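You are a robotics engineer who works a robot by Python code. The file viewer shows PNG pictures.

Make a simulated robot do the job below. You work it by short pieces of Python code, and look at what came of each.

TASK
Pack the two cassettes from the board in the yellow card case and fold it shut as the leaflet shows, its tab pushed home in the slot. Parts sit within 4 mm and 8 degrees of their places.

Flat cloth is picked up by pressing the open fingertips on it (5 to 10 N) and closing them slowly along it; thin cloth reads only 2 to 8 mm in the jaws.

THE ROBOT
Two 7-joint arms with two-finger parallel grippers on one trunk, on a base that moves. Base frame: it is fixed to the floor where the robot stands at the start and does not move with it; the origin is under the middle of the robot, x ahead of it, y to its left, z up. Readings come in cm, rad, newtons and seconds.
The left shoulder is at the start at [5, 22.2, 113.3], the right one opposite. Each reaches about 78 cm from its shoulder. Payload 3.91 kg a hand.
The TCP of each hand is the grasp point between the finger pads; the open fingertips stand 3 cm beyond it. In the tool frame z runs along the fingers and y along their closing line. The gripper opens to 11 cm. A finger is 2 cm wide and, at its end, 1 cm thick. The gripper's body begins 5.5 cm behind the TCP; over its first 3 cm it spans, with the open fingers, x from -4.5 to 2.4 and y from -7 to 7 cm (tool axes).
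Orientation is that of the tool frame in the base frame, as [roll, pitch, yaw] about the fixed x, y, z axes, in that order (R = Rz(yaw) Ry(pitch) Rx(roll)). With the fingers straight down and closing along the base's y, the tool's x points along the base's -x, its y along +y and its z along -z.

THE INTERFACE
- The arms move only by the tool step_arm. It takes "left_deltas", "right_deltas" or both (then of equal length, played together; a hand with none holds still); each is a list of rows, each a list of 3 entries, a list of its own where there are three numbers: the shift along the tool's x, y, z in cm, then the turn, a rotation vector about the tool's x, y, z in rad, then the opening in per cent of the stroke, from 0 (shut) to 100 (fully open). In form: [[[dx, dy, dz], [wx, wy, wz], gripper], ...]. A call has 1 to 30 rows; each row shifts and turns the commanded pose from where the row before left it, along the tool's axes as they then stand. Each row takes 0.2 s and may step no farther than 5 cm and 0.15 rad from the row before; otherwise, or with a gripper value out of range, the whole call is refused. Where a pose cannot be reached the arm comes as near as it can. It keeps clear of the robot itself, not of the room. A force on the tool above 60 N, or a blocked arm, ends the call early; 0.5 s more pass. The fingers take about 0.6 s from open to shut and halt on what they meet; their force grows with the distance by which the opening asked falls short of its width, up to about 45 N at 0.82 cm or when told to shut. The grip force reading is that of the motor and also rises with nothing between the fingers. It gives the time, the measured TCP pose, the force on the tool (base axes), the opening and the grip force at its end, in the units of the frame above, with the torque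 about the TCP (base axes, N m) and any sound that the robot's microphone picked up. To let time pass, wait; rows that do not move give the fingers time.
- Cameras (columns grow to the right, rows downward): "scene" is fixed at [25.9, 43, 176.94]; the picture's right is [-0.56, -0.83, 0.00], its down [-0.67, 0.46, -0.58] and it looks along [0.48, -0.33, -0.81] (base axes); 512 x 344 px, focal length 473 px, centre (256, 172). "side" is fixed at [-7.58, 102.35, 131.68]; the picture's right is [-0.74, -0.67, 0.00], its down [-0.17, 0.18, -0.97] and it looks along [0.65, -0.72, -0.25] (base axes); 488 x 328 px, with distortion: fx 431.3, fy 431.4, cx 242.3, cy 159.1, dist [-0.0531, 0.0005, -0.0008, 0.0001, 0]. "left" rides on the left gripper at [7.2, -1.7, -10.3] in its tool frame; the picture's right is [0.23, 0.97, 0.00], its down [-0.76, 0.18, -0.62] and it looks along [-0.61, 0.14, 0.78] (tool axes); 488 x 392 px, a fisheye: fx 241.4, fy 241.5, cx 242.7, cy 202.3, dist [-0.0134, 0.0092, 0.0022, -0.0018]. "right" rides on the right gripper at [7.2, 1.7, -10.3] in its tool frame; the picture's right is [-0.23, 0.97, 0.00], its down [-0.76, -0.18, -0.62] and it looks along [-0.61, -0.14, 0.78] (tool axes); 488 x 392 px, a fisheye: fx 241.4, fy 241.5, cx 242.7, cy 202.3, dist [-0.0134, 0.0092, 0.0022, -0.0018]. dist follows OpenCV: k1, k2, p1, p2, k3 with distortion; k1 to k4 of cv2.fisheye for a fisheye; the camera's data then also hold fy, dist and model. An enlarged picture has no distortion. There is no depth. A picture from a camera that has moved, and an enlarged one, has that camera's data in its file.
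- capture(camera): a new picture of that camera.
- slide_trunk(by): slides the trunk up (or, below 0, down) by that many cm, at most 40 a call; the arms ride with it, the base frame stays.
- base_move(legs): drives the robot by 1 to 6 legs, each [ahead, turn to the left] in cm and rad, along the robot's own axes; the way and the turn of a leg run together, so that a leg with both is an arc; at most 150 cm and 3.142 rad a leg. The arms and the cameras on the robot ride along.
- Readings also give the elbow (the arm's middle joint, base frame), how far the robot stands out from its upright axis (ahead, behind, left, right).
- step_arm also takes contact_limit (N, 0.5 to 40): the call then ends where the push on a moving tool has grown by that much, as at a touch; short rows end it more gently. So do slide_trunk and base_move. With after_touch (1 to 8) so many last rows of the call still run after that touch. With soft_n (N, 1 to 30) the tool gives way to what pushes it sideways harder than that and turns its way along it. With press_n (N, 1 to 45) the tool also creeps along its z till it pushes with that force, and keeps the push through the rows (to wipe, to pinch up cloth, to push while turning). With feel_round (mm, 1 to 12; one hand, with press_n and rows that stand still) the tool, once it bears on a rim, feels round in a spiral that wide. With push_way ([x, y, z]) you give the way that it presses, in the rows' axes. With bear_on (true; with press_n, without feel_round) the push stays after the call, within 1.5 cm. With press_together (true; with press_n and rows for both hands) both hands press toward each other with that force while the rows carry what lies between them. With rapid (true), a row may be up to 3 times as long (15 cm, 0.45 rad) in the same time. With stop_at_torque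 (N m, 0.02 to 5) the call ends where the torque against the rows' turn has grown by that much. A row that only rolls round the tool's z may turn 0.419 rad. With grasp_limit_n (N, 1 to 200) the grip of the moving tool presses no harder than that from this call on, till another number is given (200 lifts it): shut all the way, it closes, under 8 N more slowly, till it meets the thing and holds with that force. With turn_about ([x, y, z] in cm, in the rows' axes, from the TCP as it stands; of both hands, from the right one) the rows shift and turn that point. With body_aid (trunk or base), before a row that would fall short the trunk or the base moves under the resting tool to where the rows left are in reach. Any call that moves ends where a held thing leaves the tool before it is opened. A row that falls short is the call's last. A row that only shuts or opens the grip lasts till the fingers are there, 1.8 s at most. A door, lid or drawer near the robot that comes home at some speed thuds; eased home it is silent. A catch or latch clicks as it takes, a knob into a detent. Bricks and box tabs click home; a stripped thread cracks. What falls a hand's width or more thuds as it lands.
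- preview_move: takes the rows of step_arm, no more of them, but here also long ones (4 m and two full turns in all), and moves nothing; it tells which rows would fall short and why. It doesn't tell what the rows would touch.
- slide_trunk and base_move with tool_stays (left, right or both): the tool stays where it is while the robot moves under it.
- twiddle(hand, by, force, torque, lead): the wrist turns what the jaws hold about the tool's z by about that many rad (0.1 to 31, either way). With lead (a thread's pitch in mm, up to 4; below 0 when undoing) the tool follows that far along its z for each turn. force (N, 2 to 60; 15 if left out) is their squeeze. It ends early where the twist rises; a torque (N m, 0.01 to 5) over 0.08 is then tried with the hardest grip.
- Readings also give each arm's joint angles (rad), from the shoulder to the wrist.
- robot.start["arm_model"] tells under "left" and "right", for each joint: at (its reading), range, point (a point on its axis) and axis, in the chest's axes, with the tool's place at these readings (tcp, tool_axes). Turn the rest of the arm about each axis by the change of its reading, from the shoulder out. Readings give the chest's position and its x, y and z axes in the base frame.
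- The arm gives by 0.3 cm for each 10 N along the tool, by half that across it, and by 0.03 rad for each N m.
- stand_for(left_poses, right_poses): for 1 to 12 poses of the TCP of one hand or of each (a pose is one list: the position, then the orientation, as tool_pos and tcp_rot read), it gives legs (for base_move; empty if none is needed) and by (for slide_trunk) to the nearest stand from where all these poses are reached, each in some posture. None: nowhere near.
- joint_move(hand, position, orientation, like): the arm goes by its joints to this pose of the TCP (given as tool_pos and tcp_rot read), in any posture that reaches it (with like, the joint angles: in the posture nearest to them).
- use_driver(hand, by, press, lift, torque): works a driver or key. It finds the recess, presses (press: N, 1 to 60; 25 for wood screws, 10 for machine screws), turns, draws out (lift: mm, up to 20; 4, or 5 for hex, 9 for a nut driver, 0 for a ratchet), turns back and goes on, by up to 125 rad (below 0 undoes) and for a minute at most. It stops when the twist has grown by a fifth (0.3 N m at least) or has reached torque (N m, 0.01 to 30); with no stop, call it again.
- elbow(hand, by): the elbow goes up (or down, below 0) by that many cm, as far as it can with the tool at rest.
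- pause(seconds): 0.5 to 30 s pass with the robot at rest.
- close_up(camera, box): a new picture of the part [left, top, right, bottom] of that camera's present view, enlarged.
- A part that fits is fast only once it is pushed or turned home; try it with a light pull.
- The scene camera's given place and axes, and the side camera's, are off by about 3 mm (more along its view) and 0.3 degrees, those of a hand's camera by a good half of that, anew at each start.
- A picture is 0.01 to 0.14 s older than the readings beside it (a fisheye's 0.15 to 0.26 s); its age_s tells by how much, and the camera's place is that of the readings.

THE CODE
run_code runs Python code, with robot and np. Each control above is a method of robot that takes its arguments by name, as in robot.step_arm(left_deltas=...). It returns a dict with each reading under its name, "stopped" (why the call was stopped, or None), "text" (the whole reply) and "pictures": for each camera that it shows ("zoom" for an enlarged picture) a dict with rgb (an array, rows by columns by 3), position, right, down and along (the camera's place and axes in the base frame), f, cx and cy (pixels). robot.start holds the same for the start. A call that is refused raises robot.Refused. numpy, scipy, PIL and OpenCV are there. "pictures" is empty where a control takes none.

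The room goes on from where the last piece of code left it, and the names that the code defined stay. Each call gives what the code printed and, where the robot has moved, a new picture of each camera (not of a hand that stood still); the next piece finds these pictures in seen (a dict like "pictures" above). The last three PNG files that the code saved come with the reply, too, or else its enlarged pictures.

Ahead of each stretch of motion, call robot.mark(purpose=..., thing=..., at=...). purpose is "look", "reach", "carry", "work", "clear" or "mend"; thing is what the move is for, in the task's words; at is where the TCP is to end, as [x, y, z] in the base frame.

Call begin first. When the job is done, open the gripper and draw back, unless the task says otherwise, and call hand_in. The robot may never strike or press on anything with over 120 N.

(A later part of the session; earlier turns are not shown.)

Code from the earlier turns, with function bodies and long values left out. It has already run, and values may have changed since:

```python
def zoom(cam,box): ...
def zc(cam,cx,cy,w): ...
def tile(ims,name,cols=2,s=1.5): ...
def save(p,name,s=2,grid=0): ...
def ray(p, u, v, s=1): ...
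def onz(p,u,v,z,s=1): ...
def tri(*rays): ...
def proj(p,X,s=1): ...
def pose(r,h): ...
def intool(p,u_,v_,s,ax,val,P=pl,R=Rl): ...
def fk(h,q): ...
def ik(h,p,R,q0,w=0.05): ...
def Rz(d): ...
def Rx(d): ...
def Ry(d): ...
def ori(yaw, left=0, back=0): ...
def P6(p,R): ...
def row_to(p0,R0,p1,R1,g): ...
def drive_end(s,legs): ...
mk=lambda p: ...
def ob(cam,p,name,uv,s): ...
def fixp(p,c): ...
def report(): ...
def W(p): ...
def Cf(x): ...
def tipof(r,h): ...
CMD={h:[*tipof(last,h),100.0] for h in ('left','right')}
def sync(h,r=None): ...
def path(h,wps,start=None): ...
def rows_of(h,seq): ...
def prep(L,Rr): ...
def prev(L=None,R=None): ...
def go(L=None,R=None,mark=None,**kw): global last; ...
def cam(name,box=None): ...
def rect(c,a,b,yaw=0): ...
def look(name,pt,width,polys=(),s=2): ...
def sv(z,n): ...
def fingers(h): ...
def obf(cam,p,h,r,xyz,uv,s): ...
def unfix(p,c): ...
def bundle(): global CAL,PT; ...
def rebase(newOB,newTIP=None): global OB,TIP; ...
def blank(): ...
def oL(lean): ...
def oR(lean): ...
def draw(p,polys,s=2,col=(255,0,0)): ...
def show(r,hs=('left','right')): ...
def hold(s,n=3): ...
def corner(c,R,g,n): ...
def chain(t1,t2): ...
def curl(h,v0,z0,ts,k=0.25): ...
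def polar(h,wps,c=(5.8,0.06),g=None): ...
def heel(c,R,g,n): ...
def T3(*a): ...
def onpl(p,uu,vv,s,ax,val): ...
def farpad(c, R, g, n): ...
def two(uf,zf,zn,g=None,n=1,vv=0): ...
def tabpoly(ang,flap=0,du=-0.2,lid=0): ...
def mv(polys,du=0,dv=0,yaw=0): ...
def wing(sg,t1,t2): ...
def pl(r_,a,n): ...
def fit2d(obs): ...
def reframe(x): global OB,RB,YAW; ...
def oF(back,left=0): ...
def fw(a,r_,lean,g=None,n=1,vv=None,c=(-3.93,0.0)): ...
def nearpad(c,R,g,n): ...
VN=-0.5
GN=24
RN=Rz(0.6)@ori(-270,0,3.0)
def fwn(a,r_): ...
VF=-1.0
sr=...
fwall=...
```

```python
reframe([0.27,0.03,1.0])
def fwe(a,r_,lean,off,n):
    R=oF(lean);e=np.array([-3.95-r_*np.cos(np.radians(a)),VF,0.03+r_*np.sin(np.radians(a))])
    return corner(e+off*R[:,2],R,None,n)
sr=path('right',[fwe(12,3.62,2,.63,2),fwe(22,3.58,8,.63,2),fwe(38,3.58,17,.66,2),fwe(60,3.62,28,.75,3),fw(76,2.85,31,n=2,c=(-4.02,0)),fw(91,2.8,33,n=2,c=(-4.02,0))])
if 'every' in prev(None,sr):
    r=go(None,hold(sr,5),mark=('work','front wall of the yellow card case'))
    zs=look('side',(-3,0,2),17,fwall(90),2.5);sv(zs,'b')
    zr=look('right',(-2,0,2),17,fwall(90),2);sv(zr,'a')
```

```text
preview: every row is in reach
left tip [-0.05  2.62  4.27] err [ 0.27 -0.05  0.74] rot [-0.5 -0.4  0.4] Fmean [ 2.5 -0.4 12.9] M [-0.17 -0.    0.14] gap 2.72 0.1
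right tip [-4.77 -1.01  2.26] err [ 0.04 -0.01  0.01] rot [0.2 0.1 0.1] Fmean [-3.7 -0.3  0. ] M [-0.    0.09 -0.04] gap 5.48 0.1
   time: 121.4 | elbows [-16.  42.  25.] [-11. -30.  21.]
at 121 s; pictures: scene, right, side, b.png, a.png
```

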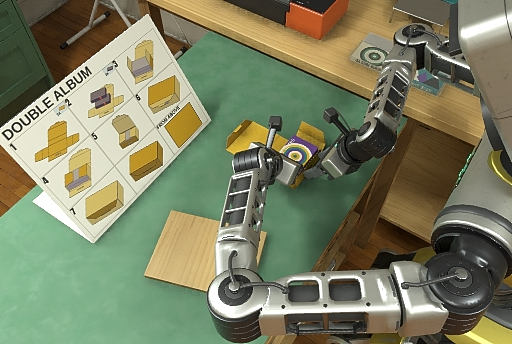

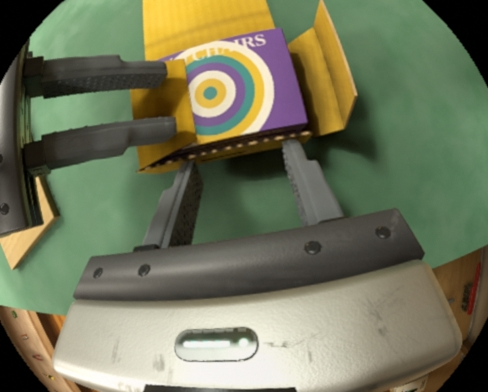

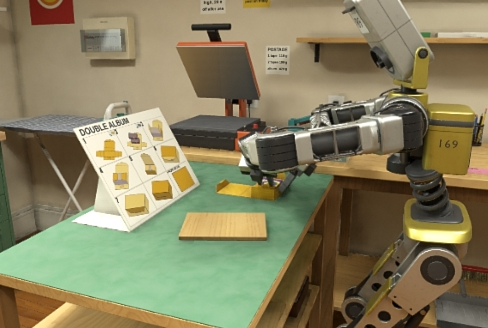

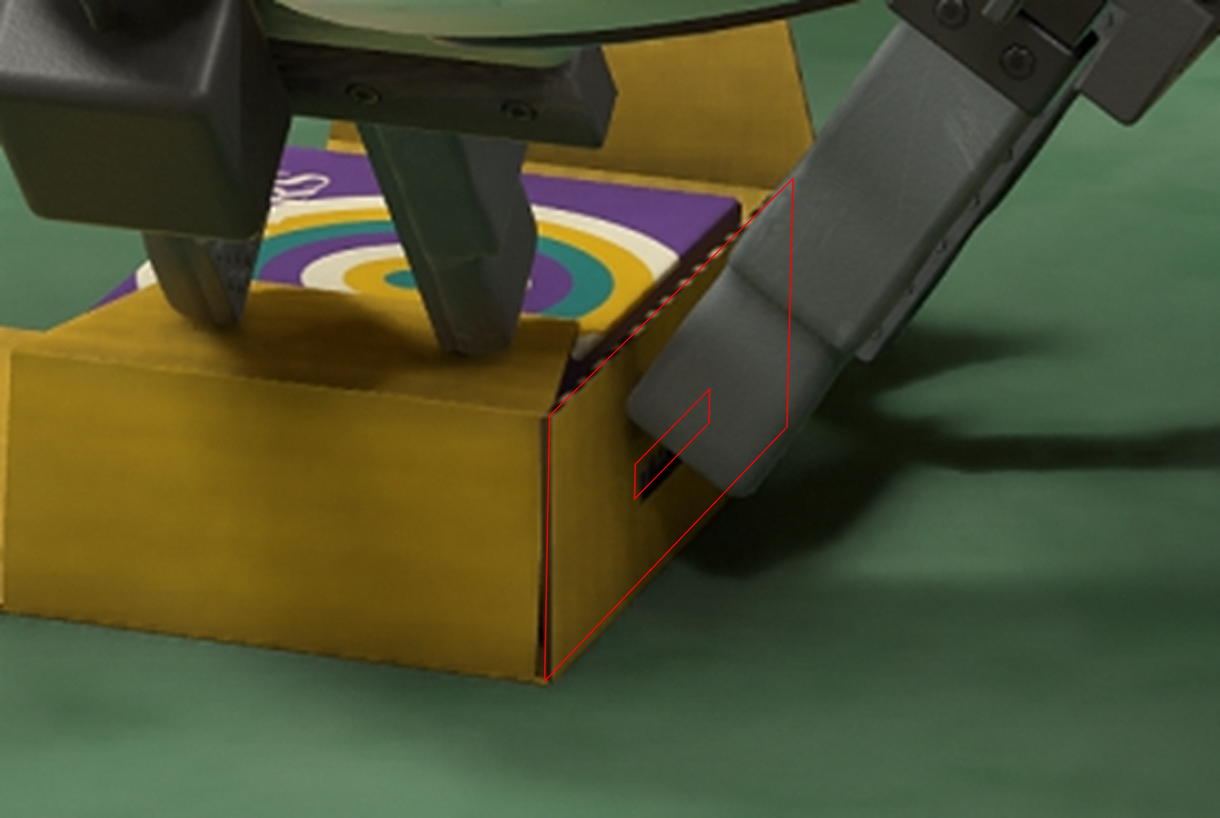

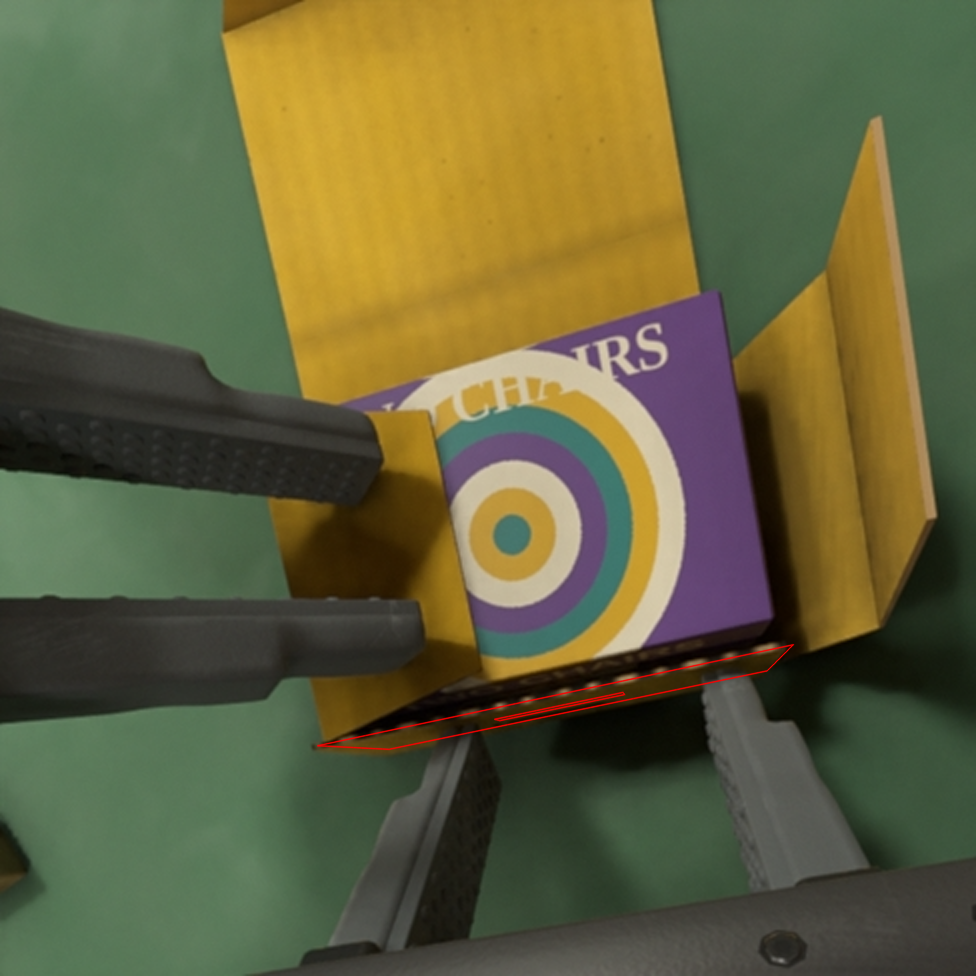

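```python
GB=58
def rheel(uu,vpad,zz,lean,g,n):   # right hand from the front: heel of its right pad
    R=oF(lean);return heel((uu,vpad+g*0.055,zz),R,g,n)
def wingpt(t1,t2,d=2.25):
    a,b=np.radians([t1,t1+t2]);return -(5.8+3.55*np.cos(a)+d*np.cos(b)+.06*np.sin(b)),.06+3.55*np.sin(a)+d*np.sin(b)-.06*np.cos(b)
UH=-2.65
wp1=[((-7.3,-1.5,3.2),oF(40),GB,3),rheel(-6.6,-7.8,5.3,50,GB,3),rheel(-3.3,-8.6,5.1,55,GB,3),rheel(UH,-8.2,5.05,55,GB,2)]
wp2=[rheel(UH,*wingpt(t1,t2),55,GB,n) for t1,t2,n in ((66,50,2),(80,58,2),(89,72,2),(92,86,2))]
for t in ((52,44),(66,50),(80,58),(89,72),(92,86)): print(wingpt(*t))
sr=path('right',wp1+wp2)
print(CMD['left'][0])
for du,ln in ((0,43),(1.3,43),(0,55),(1.3,55)):
    sl=path('left',[heel((-0.05,3.5,3.3),oL(43),None,2),heel((-0.05+du,3.5,3.3),oL(ln),0,6)])
    print(du,ln);prev(sl,sr)
```

```text
(np.float64(-7.810080508775963), np.float64(5.101384147678536))
(np.float64(-6.311507645421616), np.float64(5.351675247611703))
(np.float64(-4.784523009774998), np.float64(5.106200077029414))
(np.float64(-3.7540733370213233), np.float64(4.39871877986975))
(np.float64(-3.429571395715306), np.float64(3.746324753119563))
[-0.32  2.67  3.52]
0 43
preview: every row is in reach
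1.3 43
preview: every row is in reach
0 55
preview: every row is in reach
1.3 55
preview: every row is in reach
at 121 s; pictures: scene, side
```

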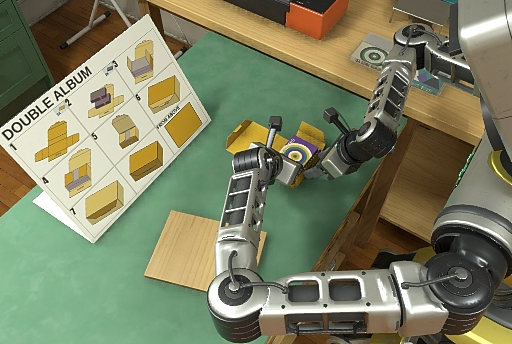

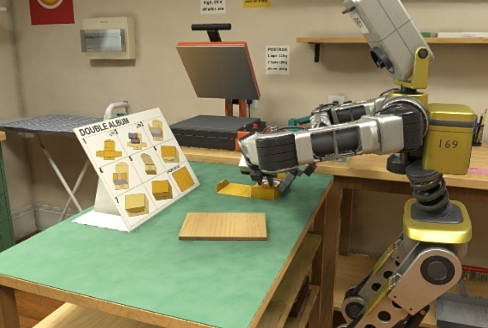

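```python
def hboxes(h,g):
    g=g*0.055;cy=-1.9 if h=='left' else 1.9
    B=[]
    for sg in (1,-1):
        B+=[('finger',(0,sg*(g+.47),-1.35),(1,.47,1.35)),('finger2',(0,sg*(g+.7),-5.6),(1.15,.7,2.9))]
    B+=[('rail',(0,0,-9.45),(2.2,max(6.3,g+1.5),.95)),('body',(0,0,-12),(2.5,6,1.6)),('motor',(-3.3,0,-11),(1.25,1.8,2)),('wrist',(0,0,-19.5),(3.8,3.8,6)),('cam',(8.2,cy,-14.5),(2.2,2.2,2.2)),('arm',(5,cy/2,-16.5),(2,1.2,1.5))]
    return B
def hpts(h,p,R,g):
    out=[]
    for n,c,e in hboxes(h,g):
        gr=np.stack(np.meshgrid(*[np.linspace(-x,x,max(2,int(2*x/0.8)+1)) for x in e]),-1).reshape(-1,3)
        out.append((n,(gr+c)@R.T+p))
    return out
def clear(sl,sr):
    sl=sl or [CMD['left']];sr=sr or [CMD['right']];q=prep(sl,sr);best=(99,)
    for i,(a,b) in enumerate(zip(q['left'],q['right'])):
        for n,P_ in hpts('left',*a):
            L=(P_-b[0])@b[1]
            for m,c,e in hboxes('right',b[2]):
                d=np.linalg.norm(np.maximum(np.abs(L-c)-e,0),axis=1).min()
                if d<best[0]: best=(round(float(d),2),i,n,m)
    low={h:min((round(float(P_[:,2].min()),2),n) for s_ in q[h] for n,P_ in hpts(h,*s_)) for h in q}
    print('clearance',best,'lowest',low);return best[0]
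for du,ln in ((0,43),(0.8,43),(0,55),(0.8,55)):
    sl=path('left',[heel((-0.05,3.5,3.3),oL(43),None,2),heel((-0.05+du,3.5,3.3),oL(ln),0,6)])
    print(du,ln);clear(sl,sr)
```

```text
0 43
clearance (0.52, 16, 'finger', 'finger') lowest {'left': (3.14, 'finger'), 'right': (1.82, 'finger')}
0.8 43
clearance (1.1, 15, 'finger2', 'finger') lowest {'left': (3.14, 'finger'), 'right': (1.82, 'finger')}
0 55
clearance (0.52, 18, 'finger', 'finger') lowest {'left': (3.13, 'finger'), 'right': (1.82, 'finger')}
0.8 55
clearance (1.31, 18, 'finger', 'finger') lowest {'left': (3.13, 'finger'), 'right': (1.82, 'finger')}
at 121 s; pictures: none, as the robot has not moved
```

```python
sl=path('left',[heel((-0.05,3.5,3.35),oL(43),None,2),heel((0.55,3.5,3.35),oL(45),2,4),heel((0.55,3.5,3.25),oL(47),2,3)])
sr=path('right',wp1[:3])
if 'every' in prev(sl,sr) and clear(sl,sr)>0.5:
    r=go(sl,sr,mark=('reach','right side flap of the yellow card case','right'))
    pol=fwall(45)+wing(-1,52,44)+wing(1,93,88)+[rect((0.25,0,3.52),7,10.9)]
    zs=look('side',(-2,0,3),18,pol,2.5);sv(zs,'b')
    zr=look('right',(-1,-3,3),20,pol,2);sv(zr,'a')
```

```text
preview: every row is in reach
clearance (2.85, 0, 'finger', 'finger') lowest {'left': (3.18, 'finger'), 'right': (1.82, 'finger')}
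left tip [0.64 2.88 4.44] err [0.09 0.06 0.46] rot [-0.4 -0.2  0.3] F [-0.1 -0.2  6.9] M [-0.12 -0.01  0.02] gap 0.12 0.0
right tip [-2.68 -5.36  5.74] err [ 0.04  0.05 -0.18] rot [-0.1  0.3 -0.2] F [ 1.1 -0.6  0.6] M [-0.02 -0.02  0.02] gap 6.26 0.1
   time: 123.9 | elbows [-16.  42.  24.] [-11. -30.  29.]
at 124 s; pictures: scene, right, left, side, b.png, a.png
```

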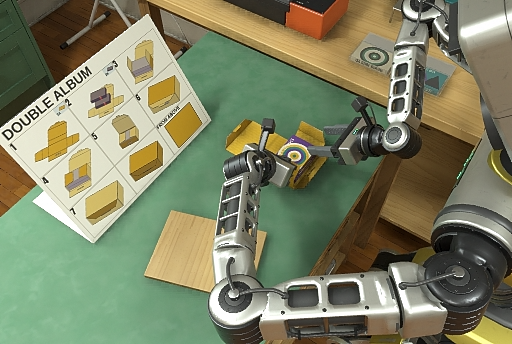

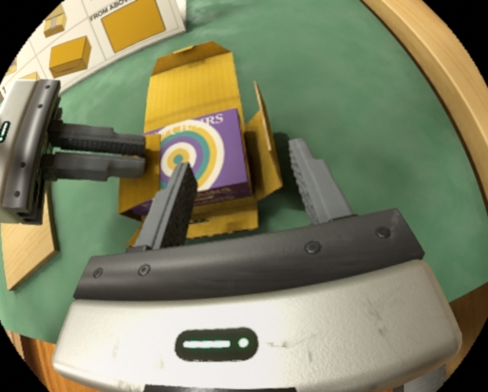

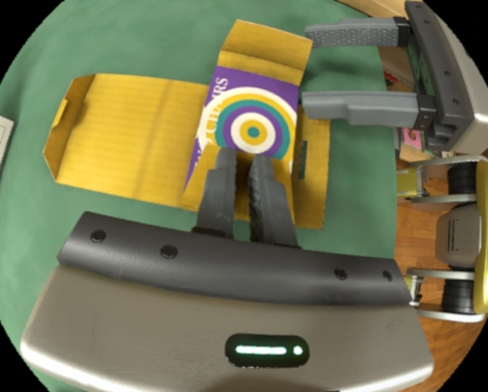

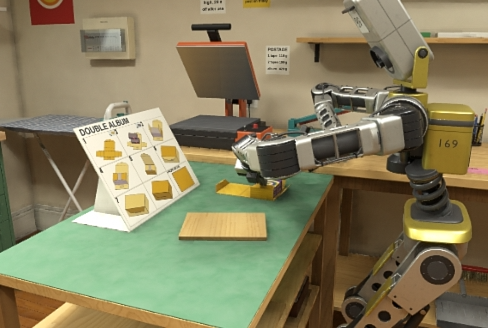

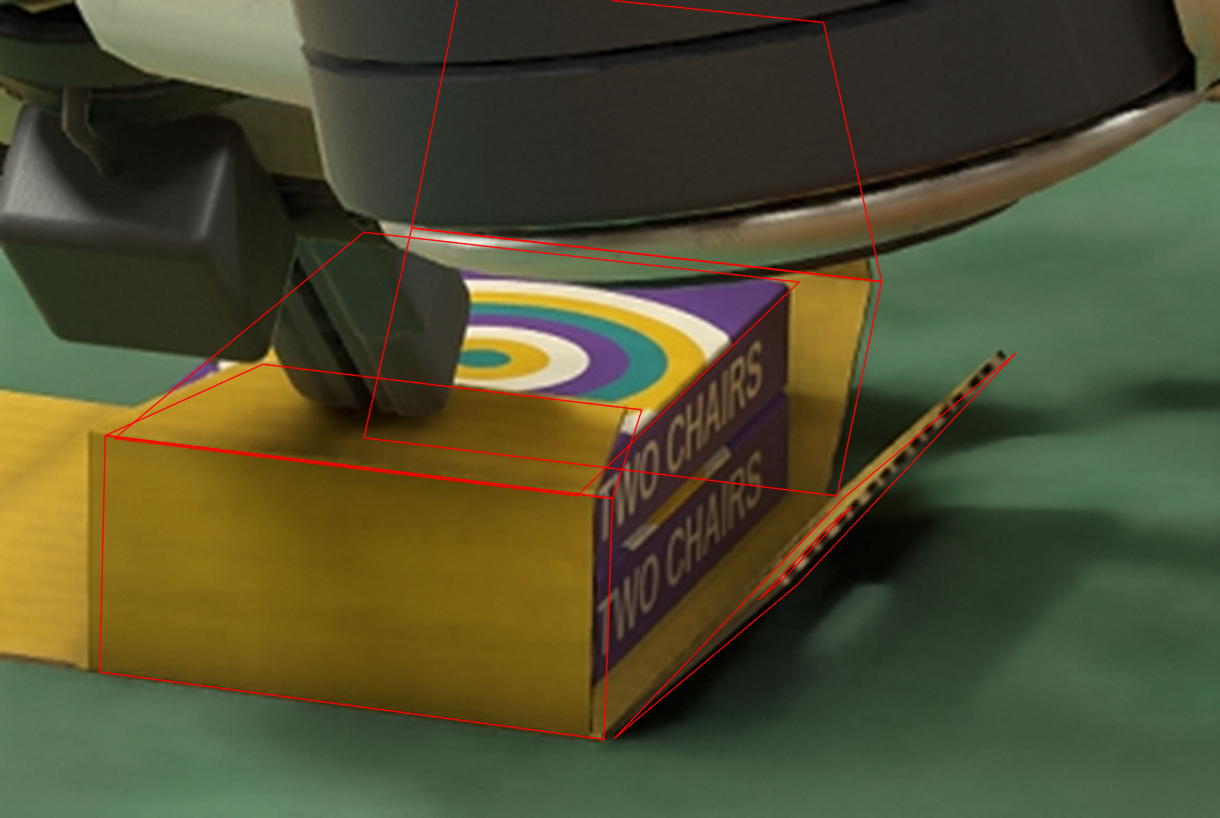

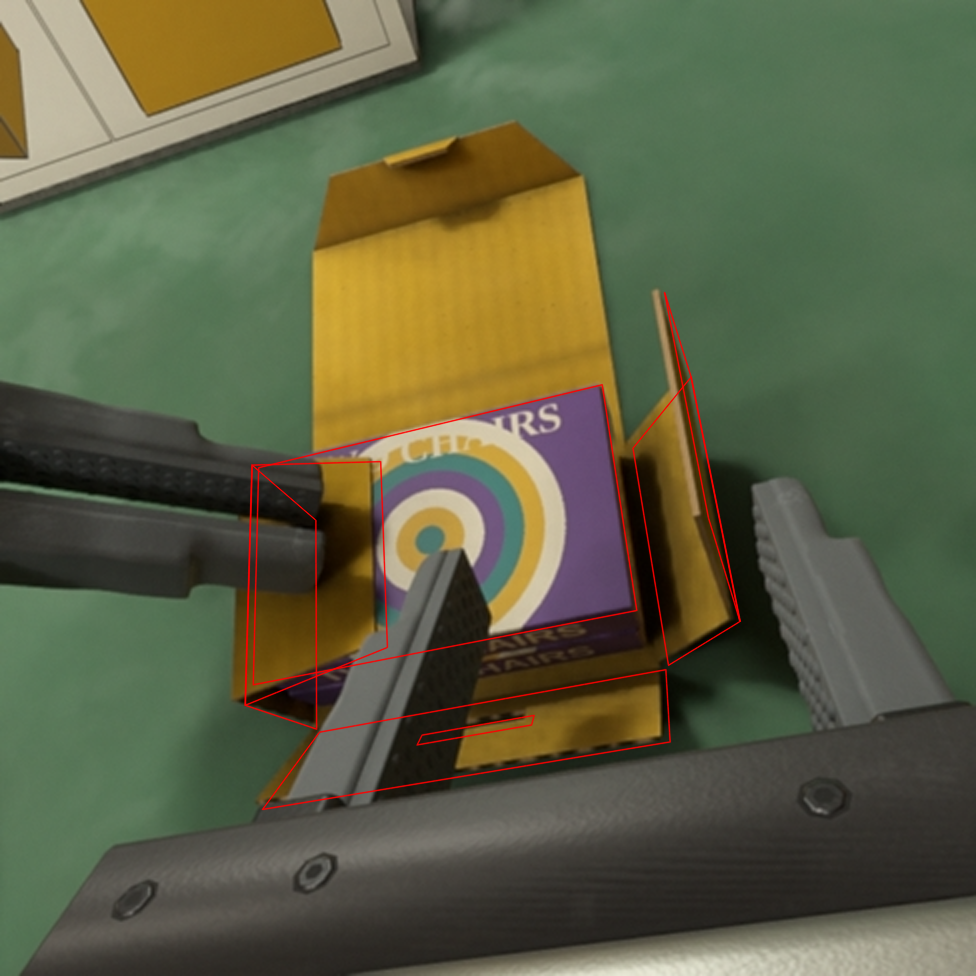

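```python
reframe([0.12,0.05,0])
UH=-2.5
wp=[rheel(UH,-8.2,5.1,55,GB,2)]+[rheel(UH,*wingpt(t1,t2),55,GB,n) for t1,t2,n in ((66,50,2),(80,58,2),(89,72,2))]+[rheel(UH,-3.38,3.45,55,GB,3)]
sr=path('right',wp)
if 'every' in prev(None,sr) and clear(None,sr)>0.5:
    r=go(None,hold(sr,2),mark=('work','right side flap of the yellow card case'))
    pol=fwall(45)+wing(-1,91,90)+wing(1,91,90)+[rect((0.25,0,3.52),7,10.9)]
    zs=look('side',(-2,0,3),18,pol,2.5);sv(zs,'b')
    tile([look('left',(0,0,4),16,pol,1.5)['im'],look('right',(0,0,4),16,pol,1.5)['im']],'a.png',2,1)
```

```text
preview: every row is in reach
clearance (0.74, 7, 'finger', 'finger') lowest {'left': (3.25, 'finger'), 'right': (3.45, 'finger')}
left tip [0.49 2.84 4.42] err [0.06 0.07 0.44] rot [-0.4 -0.2  0.2] Fmean [ 0.3 -0.1  6.5] M [-0.14 -0.    0.01] gap 0.12 0.1
right tip [-1.56 -0.18  4.5 ] err [0.36 0.01 0.23] rot [-0.2 -0.2 -0.2] Fmean [ 0.3 -0.7  5.3] M [-0.05 -0.12  0.  ] gap 6.26 0.0
   time: 126.6 | elbows [-16.  42.  23.] [ -9. -24.  29.]
at 127 s; pictures: scene, right, side, b.png, a.png
```

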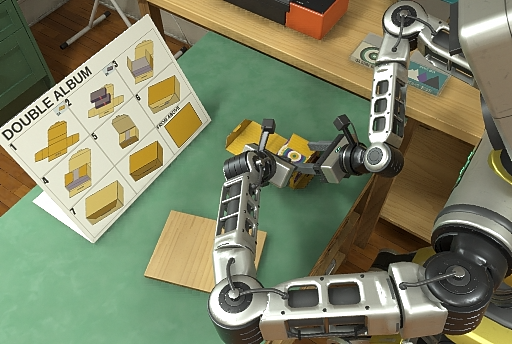

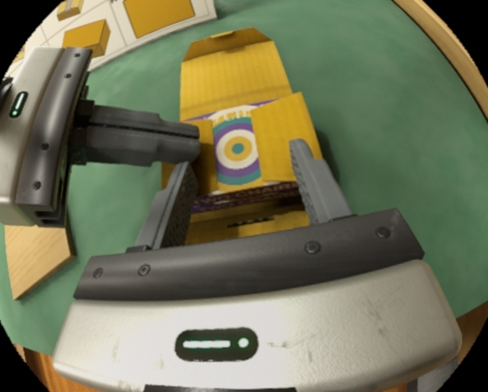

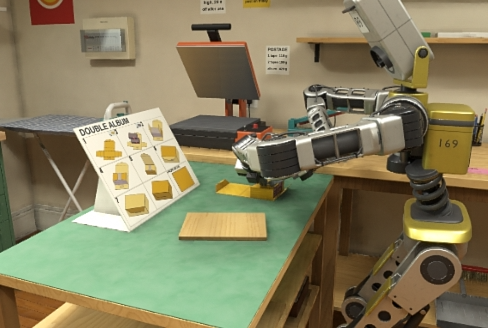

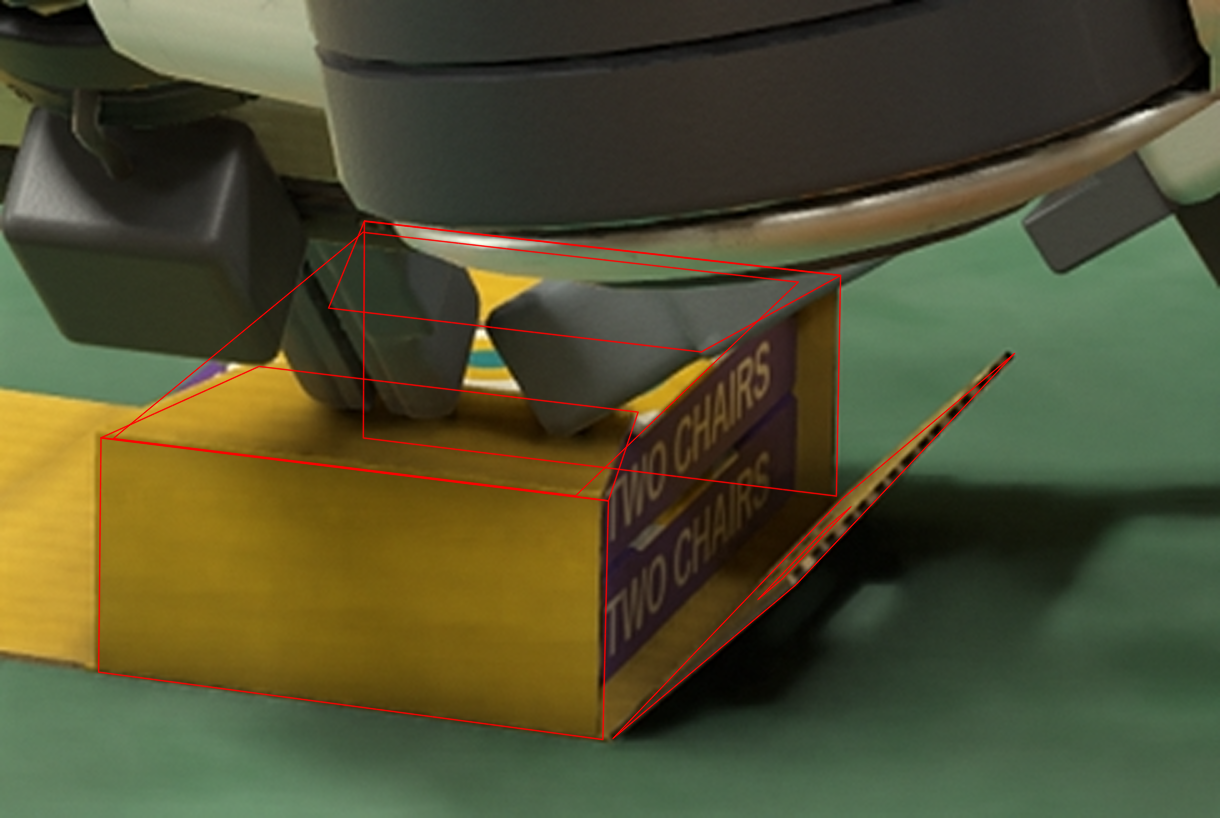

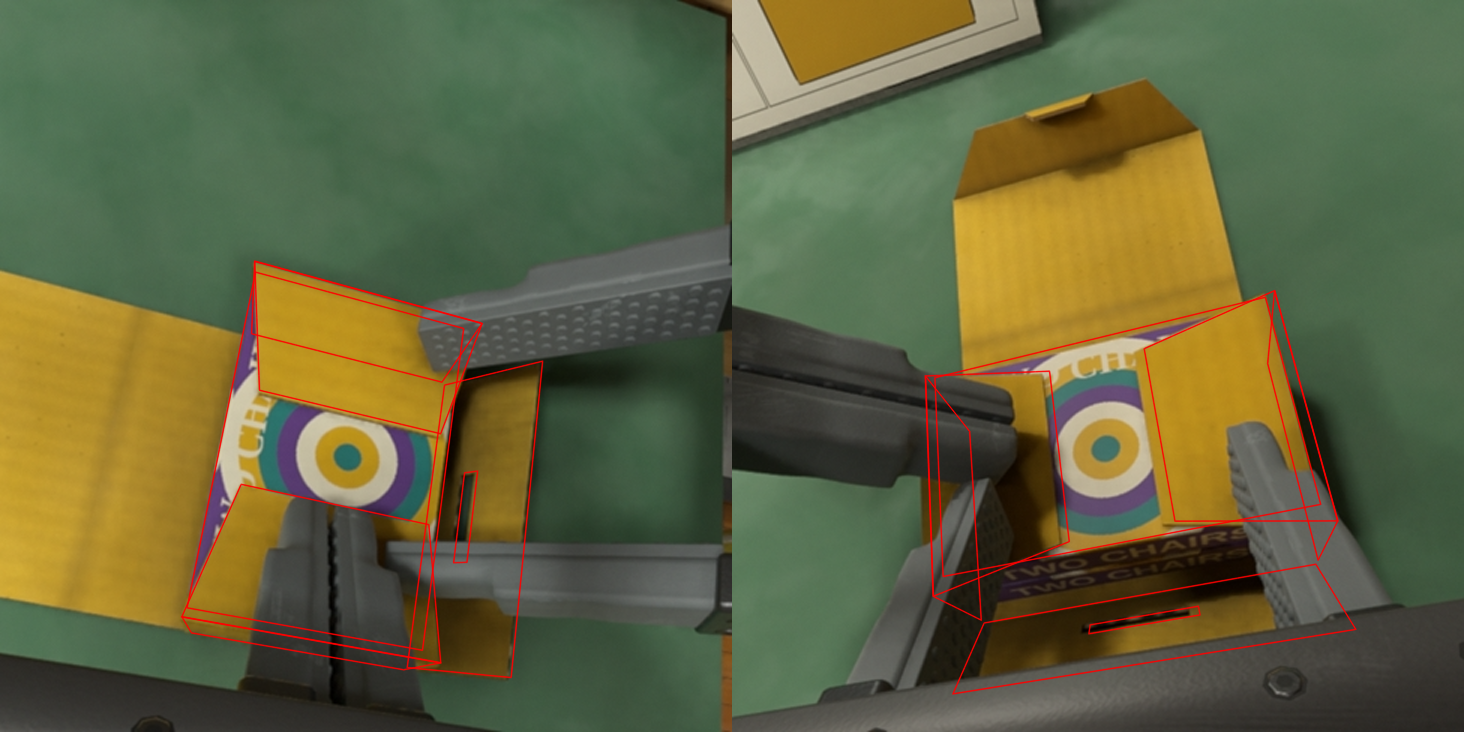

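```python
RP=oL(50)
sl=path('left',[heel((1.5,4.6,5.0),oL(47),2,2),heel((9,5.6,5.6),oL(48),20,4),heel((16.0,5.6,3.6),RP,32,5),heel((16.2,4.3,1.4),RP,32,2),heel((16.05,3.4,0.55),RP,26,2)])
sr=path('right',[(CMD['right'][0]+[0,0,-0.15],None,None,2)])
if 'every' in prev(sl,sr) and clear(sl,sr)>0.5:
    r=go(hold(sl,1),sr,mark=('reach','closing flap of the yellow card case'))
    print(r['left_joint angles'])
    pol=tabpoly(92,65,0,0.5)+fingers('left')
    zs=look('side',(15,0,2),16,pol,2.5);sv(zs,'b')
    tile([look('left',(16,2,1),12,pol,1.5)['im'],look('right',(16,2,1),14,pol,1.5)['im']],'a.png',2,1)
```

```text
preview: every row is in reach
clearance (1.1, 0, 'finger', 'finger') lowest {'left': (0.55, 'finger'), 'right': (3.3, 'finger')}
left tip [16.15  2.88  1.28] err [ 0.1   0.12 -0.04] rot [-0.2  0.1 -0.1] F [-0.6  0.1 -0.4] M [-0.02  0.02 -0.01] gap 2.9 0.1
right tip [-1.67 -0.23  4.43] err [ 0.25 -0.04  0.31] rot [-0.  -0.5 -0.1] F [-0.6  0.1  8.3] M [-0.02 -0.17  0.01] gap 6.26 0.1
   time: 130.1 | elbows [-11.  28.  21.] [ -9. -24.  29.]
[1.297, 0.164, -1.403, 0.536, -0.923, 1.192, -1.477]
at 130 s; pictures: scene, left, side, b.png, a.png
```

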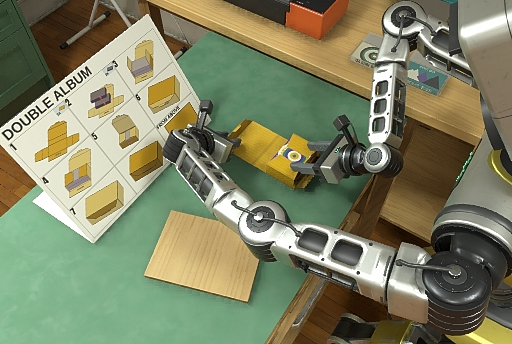

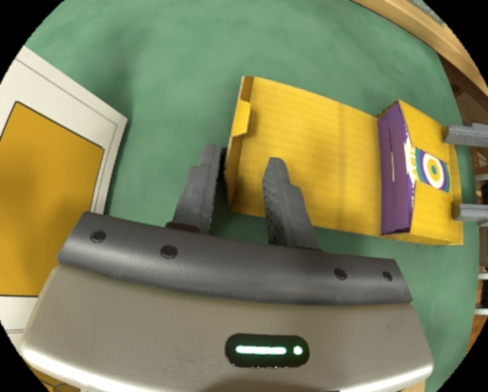

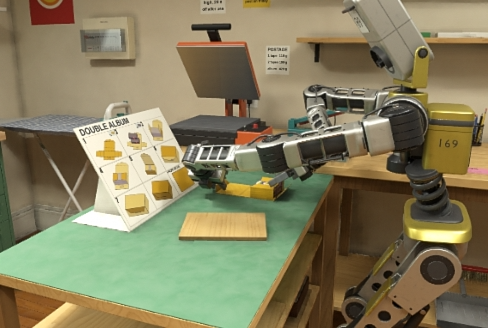

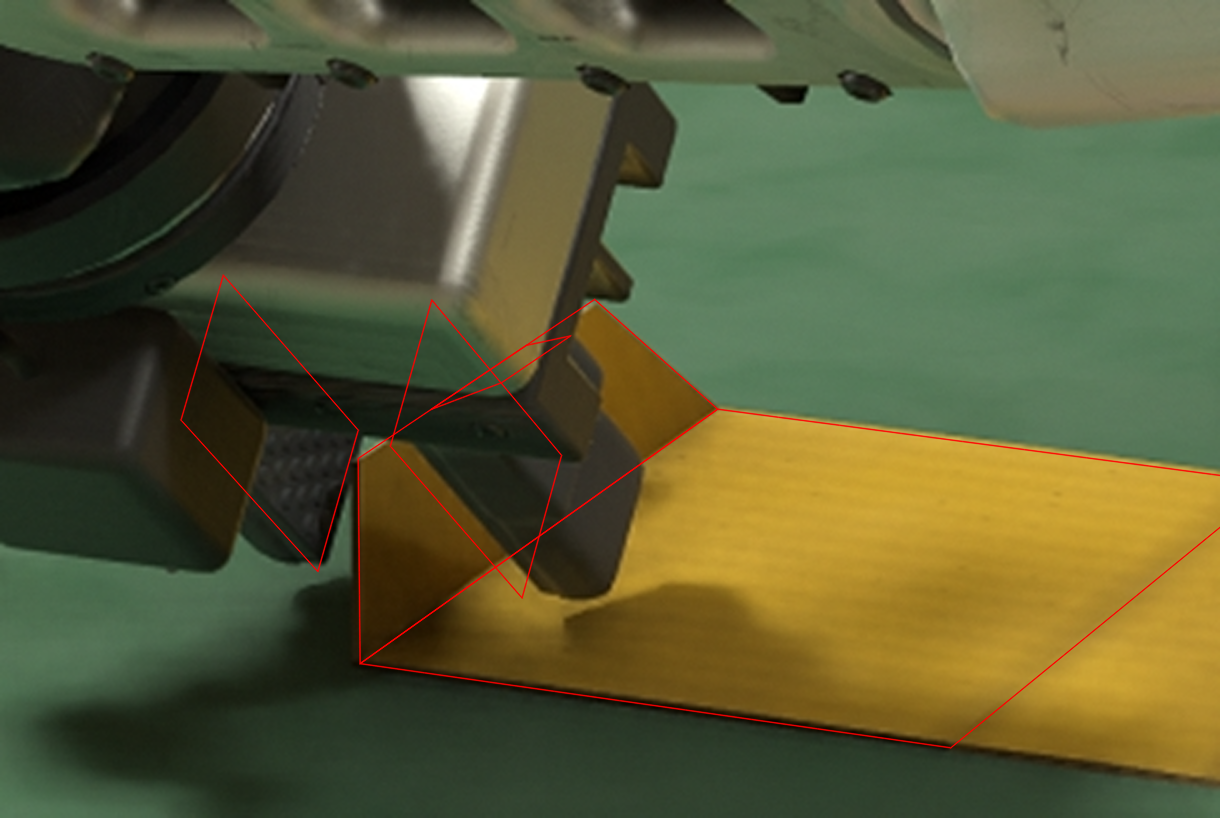

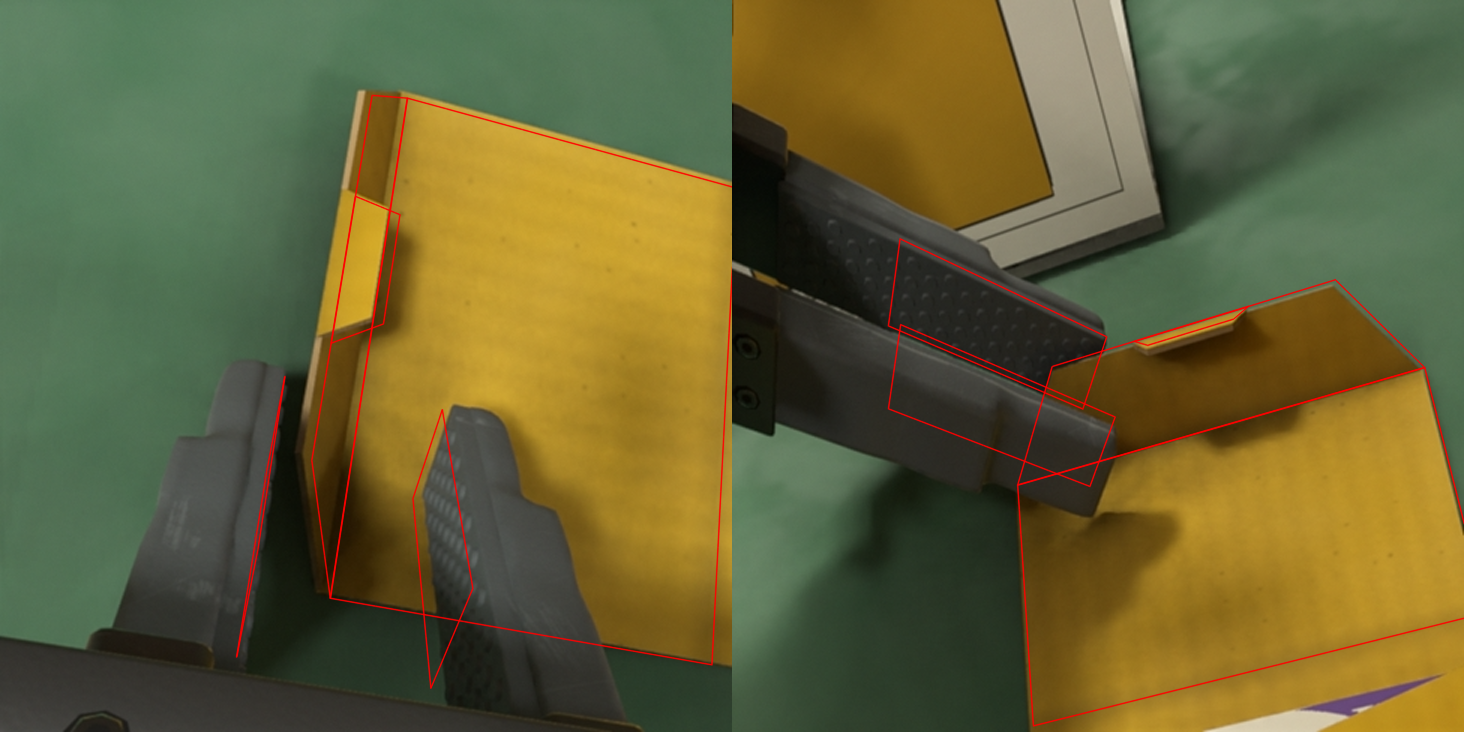

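```python
sl=path('left',[heel((16.0,3.4,0.55),RP,0,3)])
sl=[(a,b,0.0) for a,b,c in sl]
r=go(hold(sl,2),None,mark=('reach','closing flap of the yellow card case'),grasp_limit_n=15)
def root(tb,tl):
    a,b=np.radians([tb,tb+tl]);return np.array([3.95+3.9*np.cos(a)+8.12*np.cos(b),0,.06+3.9*np.sin(a)+8.12*np.sin(b)])
off=CMD['left'][0]-root(0,0)
def carry(tb,tl,ro,n,g=0): return (root(tb,tl)+Ry(-ro)@off,Ry(-ro)@RP,g,n)
sl=path('left',[carry(0,10,4,2),carry(10,20,13,3),carry(35,20,28,4),carry(55,18,40,3),carry(72,15,50,3)])
if r['left_finger_gap']<0.3 and 'every' in prev(sl,None) and clear(sl,None)>1:
    r=go(sl,None,mark=('work','back wall and lid of the yellow card case'))
def lidpoly(tb,tl,tf=65,tt=92):
    a=np.radians(np.cumsum([tb,tl,tf,tt]));p=[np.array([3.95,0,.06])]
    for x,L in zip(a,(3.9,8.12,2.2,.87)): p.append(p[-1]+L*np.array([np.cos(x),0,np.sin(x)]))
    y=np.array([0,1.,0]);w=[(5.7,5.7),(5.7,5.7),(5.7,3.72),(1.5,1.1)]
    return [[p[i]+w[i][0]*y,p[i+1]+w[i][1]*y,p[i+1]-w[i][1]*y,p[i]-w[i][0]*y] for i in range(4)]
pol=lidpoly(72,15,53)
tile([look('left',(5,0,7),18,pol,1.5)['im'],look('right',(5,0,7),22,pol,1.5)['im']],'a.png',2,1)
sv(look('side',(4,0,6),24,pol,2.5),'b')
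```

```text
left tip [16.14  2.89  1.31] err [ 0.14  0.13 -0.  ] rot [-0.1 -0.2  0.1] Fmean [2.7 1.  0.3] M [-0.02 -0.08  0.01] gap 0.05 16.1
right tip [-1.66 -0.22  4.43] err [ 0.27 -0.03  0.31] rot [-0.  -0.5 -0.1] Fmean [0.  0.2 9.6] M [-0.03 -0.18  0.01] gap 6.26 0.1
   time: 132.9 | elbows [-11.  28.  21.] [ -9. -24.  29.]
preview: every row is in reach
clearance (3.66, 14, 'rail', 'rail') lowest {'left': (1.15, 'finger'), 'right': (3.3, 'finger')}
left tip [ 4.55  2.73 12.57] err [-0.09 -0.02 -0.14] rot [0.  0.1 0.3] F [ 1.   1.6 -1.1] M [0.1  0.02 0.  ] gap 0.05 16.1
right tip [-1.65 -0.22  4.43] err [ 0.28 -0.03  0.31] rot [ 0.  -0.5 -0.2] F [-0.3  0.1  9.1] M [-0.02 -0.2   0.  ] gap 6.26 0.2
   time: 136.4 | elbows [-19.  45.  25.] [ -9. -24.  29.]
at 136 s; pictures: scene, left, side, a.png, b.png
```

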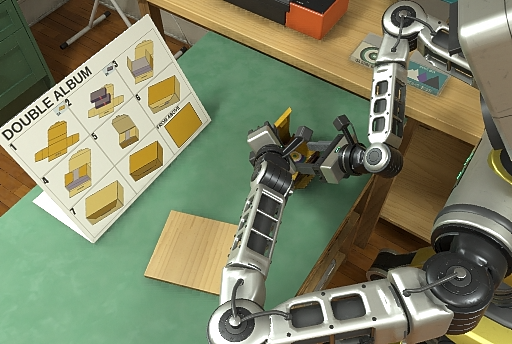

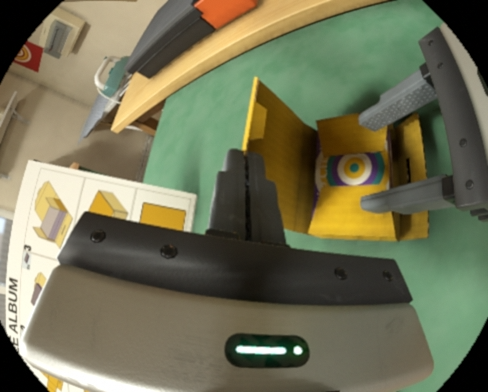

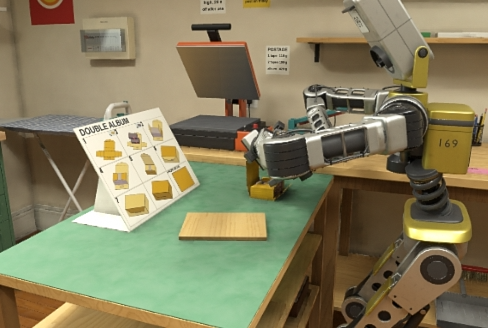

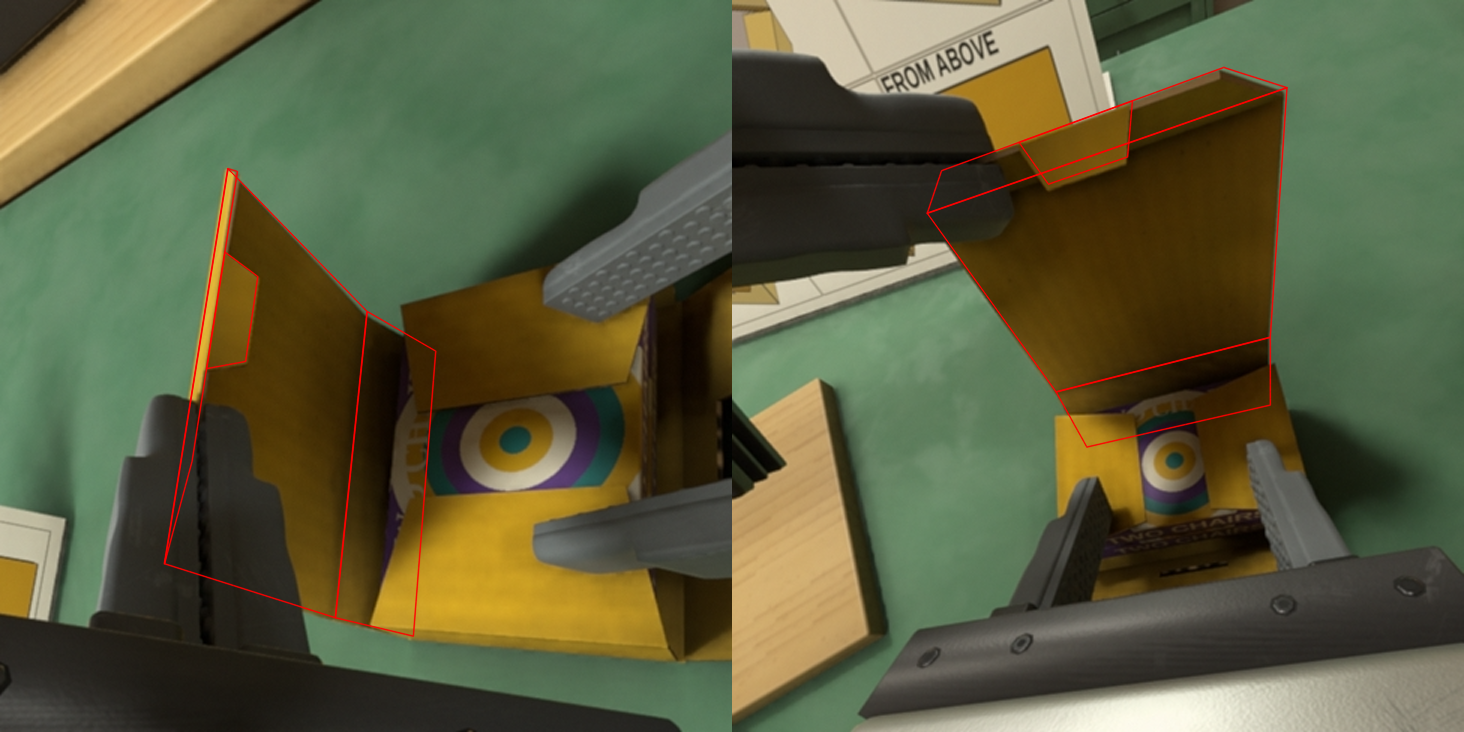

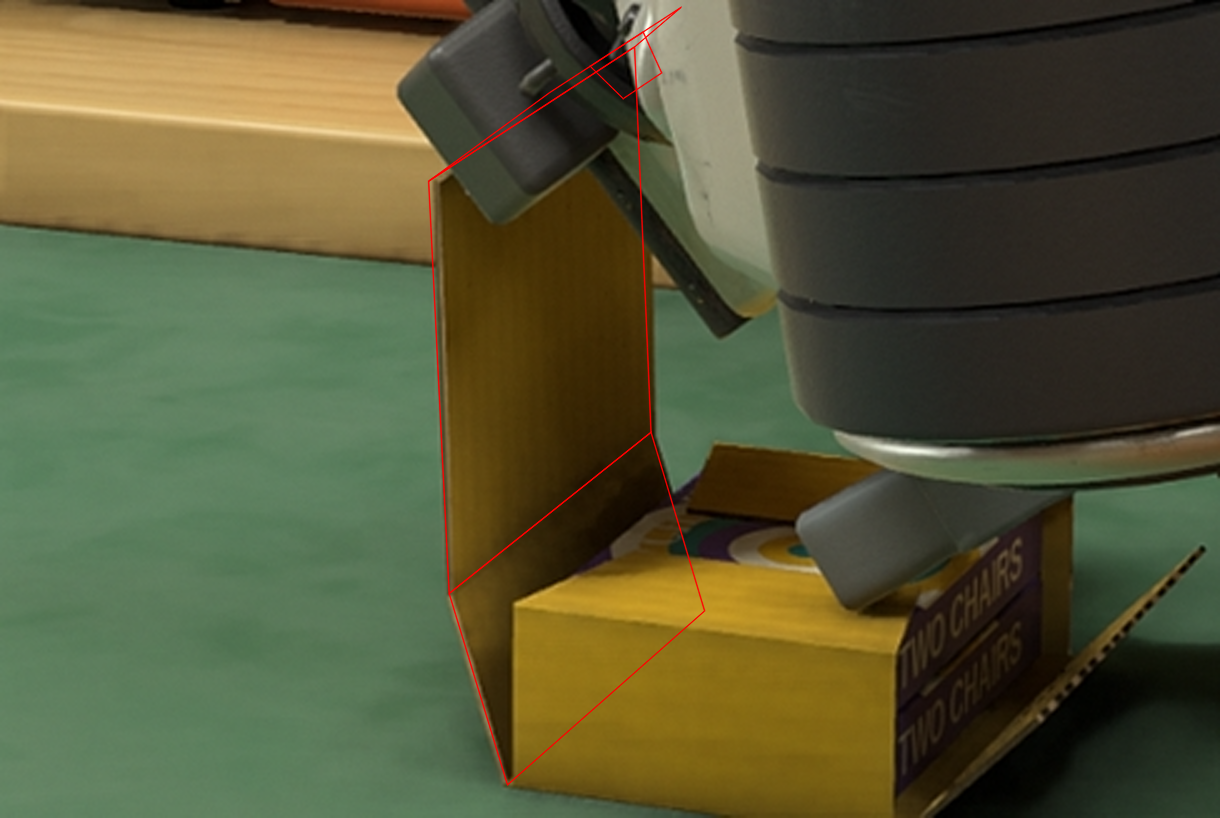

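```python
sl=hold(path('left',[carry(82,10,53,2),carry(89,7,55,2)]),2)
p,R,_=sl[-1]
s2=path('left',[(p+[0,0.3,0],R,18,2),(p+[1.5,5.5,0],Ry(-48)@oL(54),18,3),((9.5,9.3,9.5),Ry(-20)@oL(64),2,5),((13,8,5.6),oL(70),2,5)],start=sl[-1])
if 'every' in prev(sl+s2,None) and clear(sl+s2,None)>1:
    r=go(sl,None,mark=('work','back wall and lid of the yellow card case'))
    r=go(s2,None,mark=('reach','lid of the yellow card case'),grasp_limit_n=200)
    pol=lidpoly(42,5,65)
    zl=look('left',(10,0,5),18,pol,1.5);zr=look('right',(10,0,5),20,pol,1.5)
    tile([zl['im'],zr['im']],'a.png',2,1)
```

```text
preview: every row is in reach
clearance (1.98, 3, 'rail', 'rail') lowest {'left': (4.4, 'motor'), 'right': (3.3, 'finger')}
left tip [ 2.3   2.74 12.73] err [ 0.14 -0.01 -0.05] rot [0.1 0.5 0.3] Fmean [ 0.7 -0.5 -2.5] M [0.09 0.05 0.04] gap 0.05 15.8
right tip [-1.67 -0.23  4.45] err [ 0.25 -0.04  0.33] rot [-0.  -0.5 -0.1] Fmean [-0.5 -0.1  9.6] M [-0.03 -0.18  0.  ] gap 6.26 0.1
   time: 137.6 | elbows [-20.  46.  22.] [ -9. -24.  29.]
left tip [12.88  8.04  5.64] err [-0.12  0.04  0.04] rot [-0.   0.3  0.1] F [ 0.3 -0.1 -0.7] M [-0.02  0.04  0.  ] gap 0.22 0.0
right tip [-1.7  -0.22  4.43] err [ 0.23 -0.03  0.31] rot [-0.  -0.5 -0.1] F [-0.5  0.7  8.1] M [-0.06 -0.16  0.02] gap 6.26 0.0
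   time: 141.5 | elbows [-11.  33.  28.] [ -9. -24.  29.]
at 142 s; pictures: scene, left, side, a.png
```

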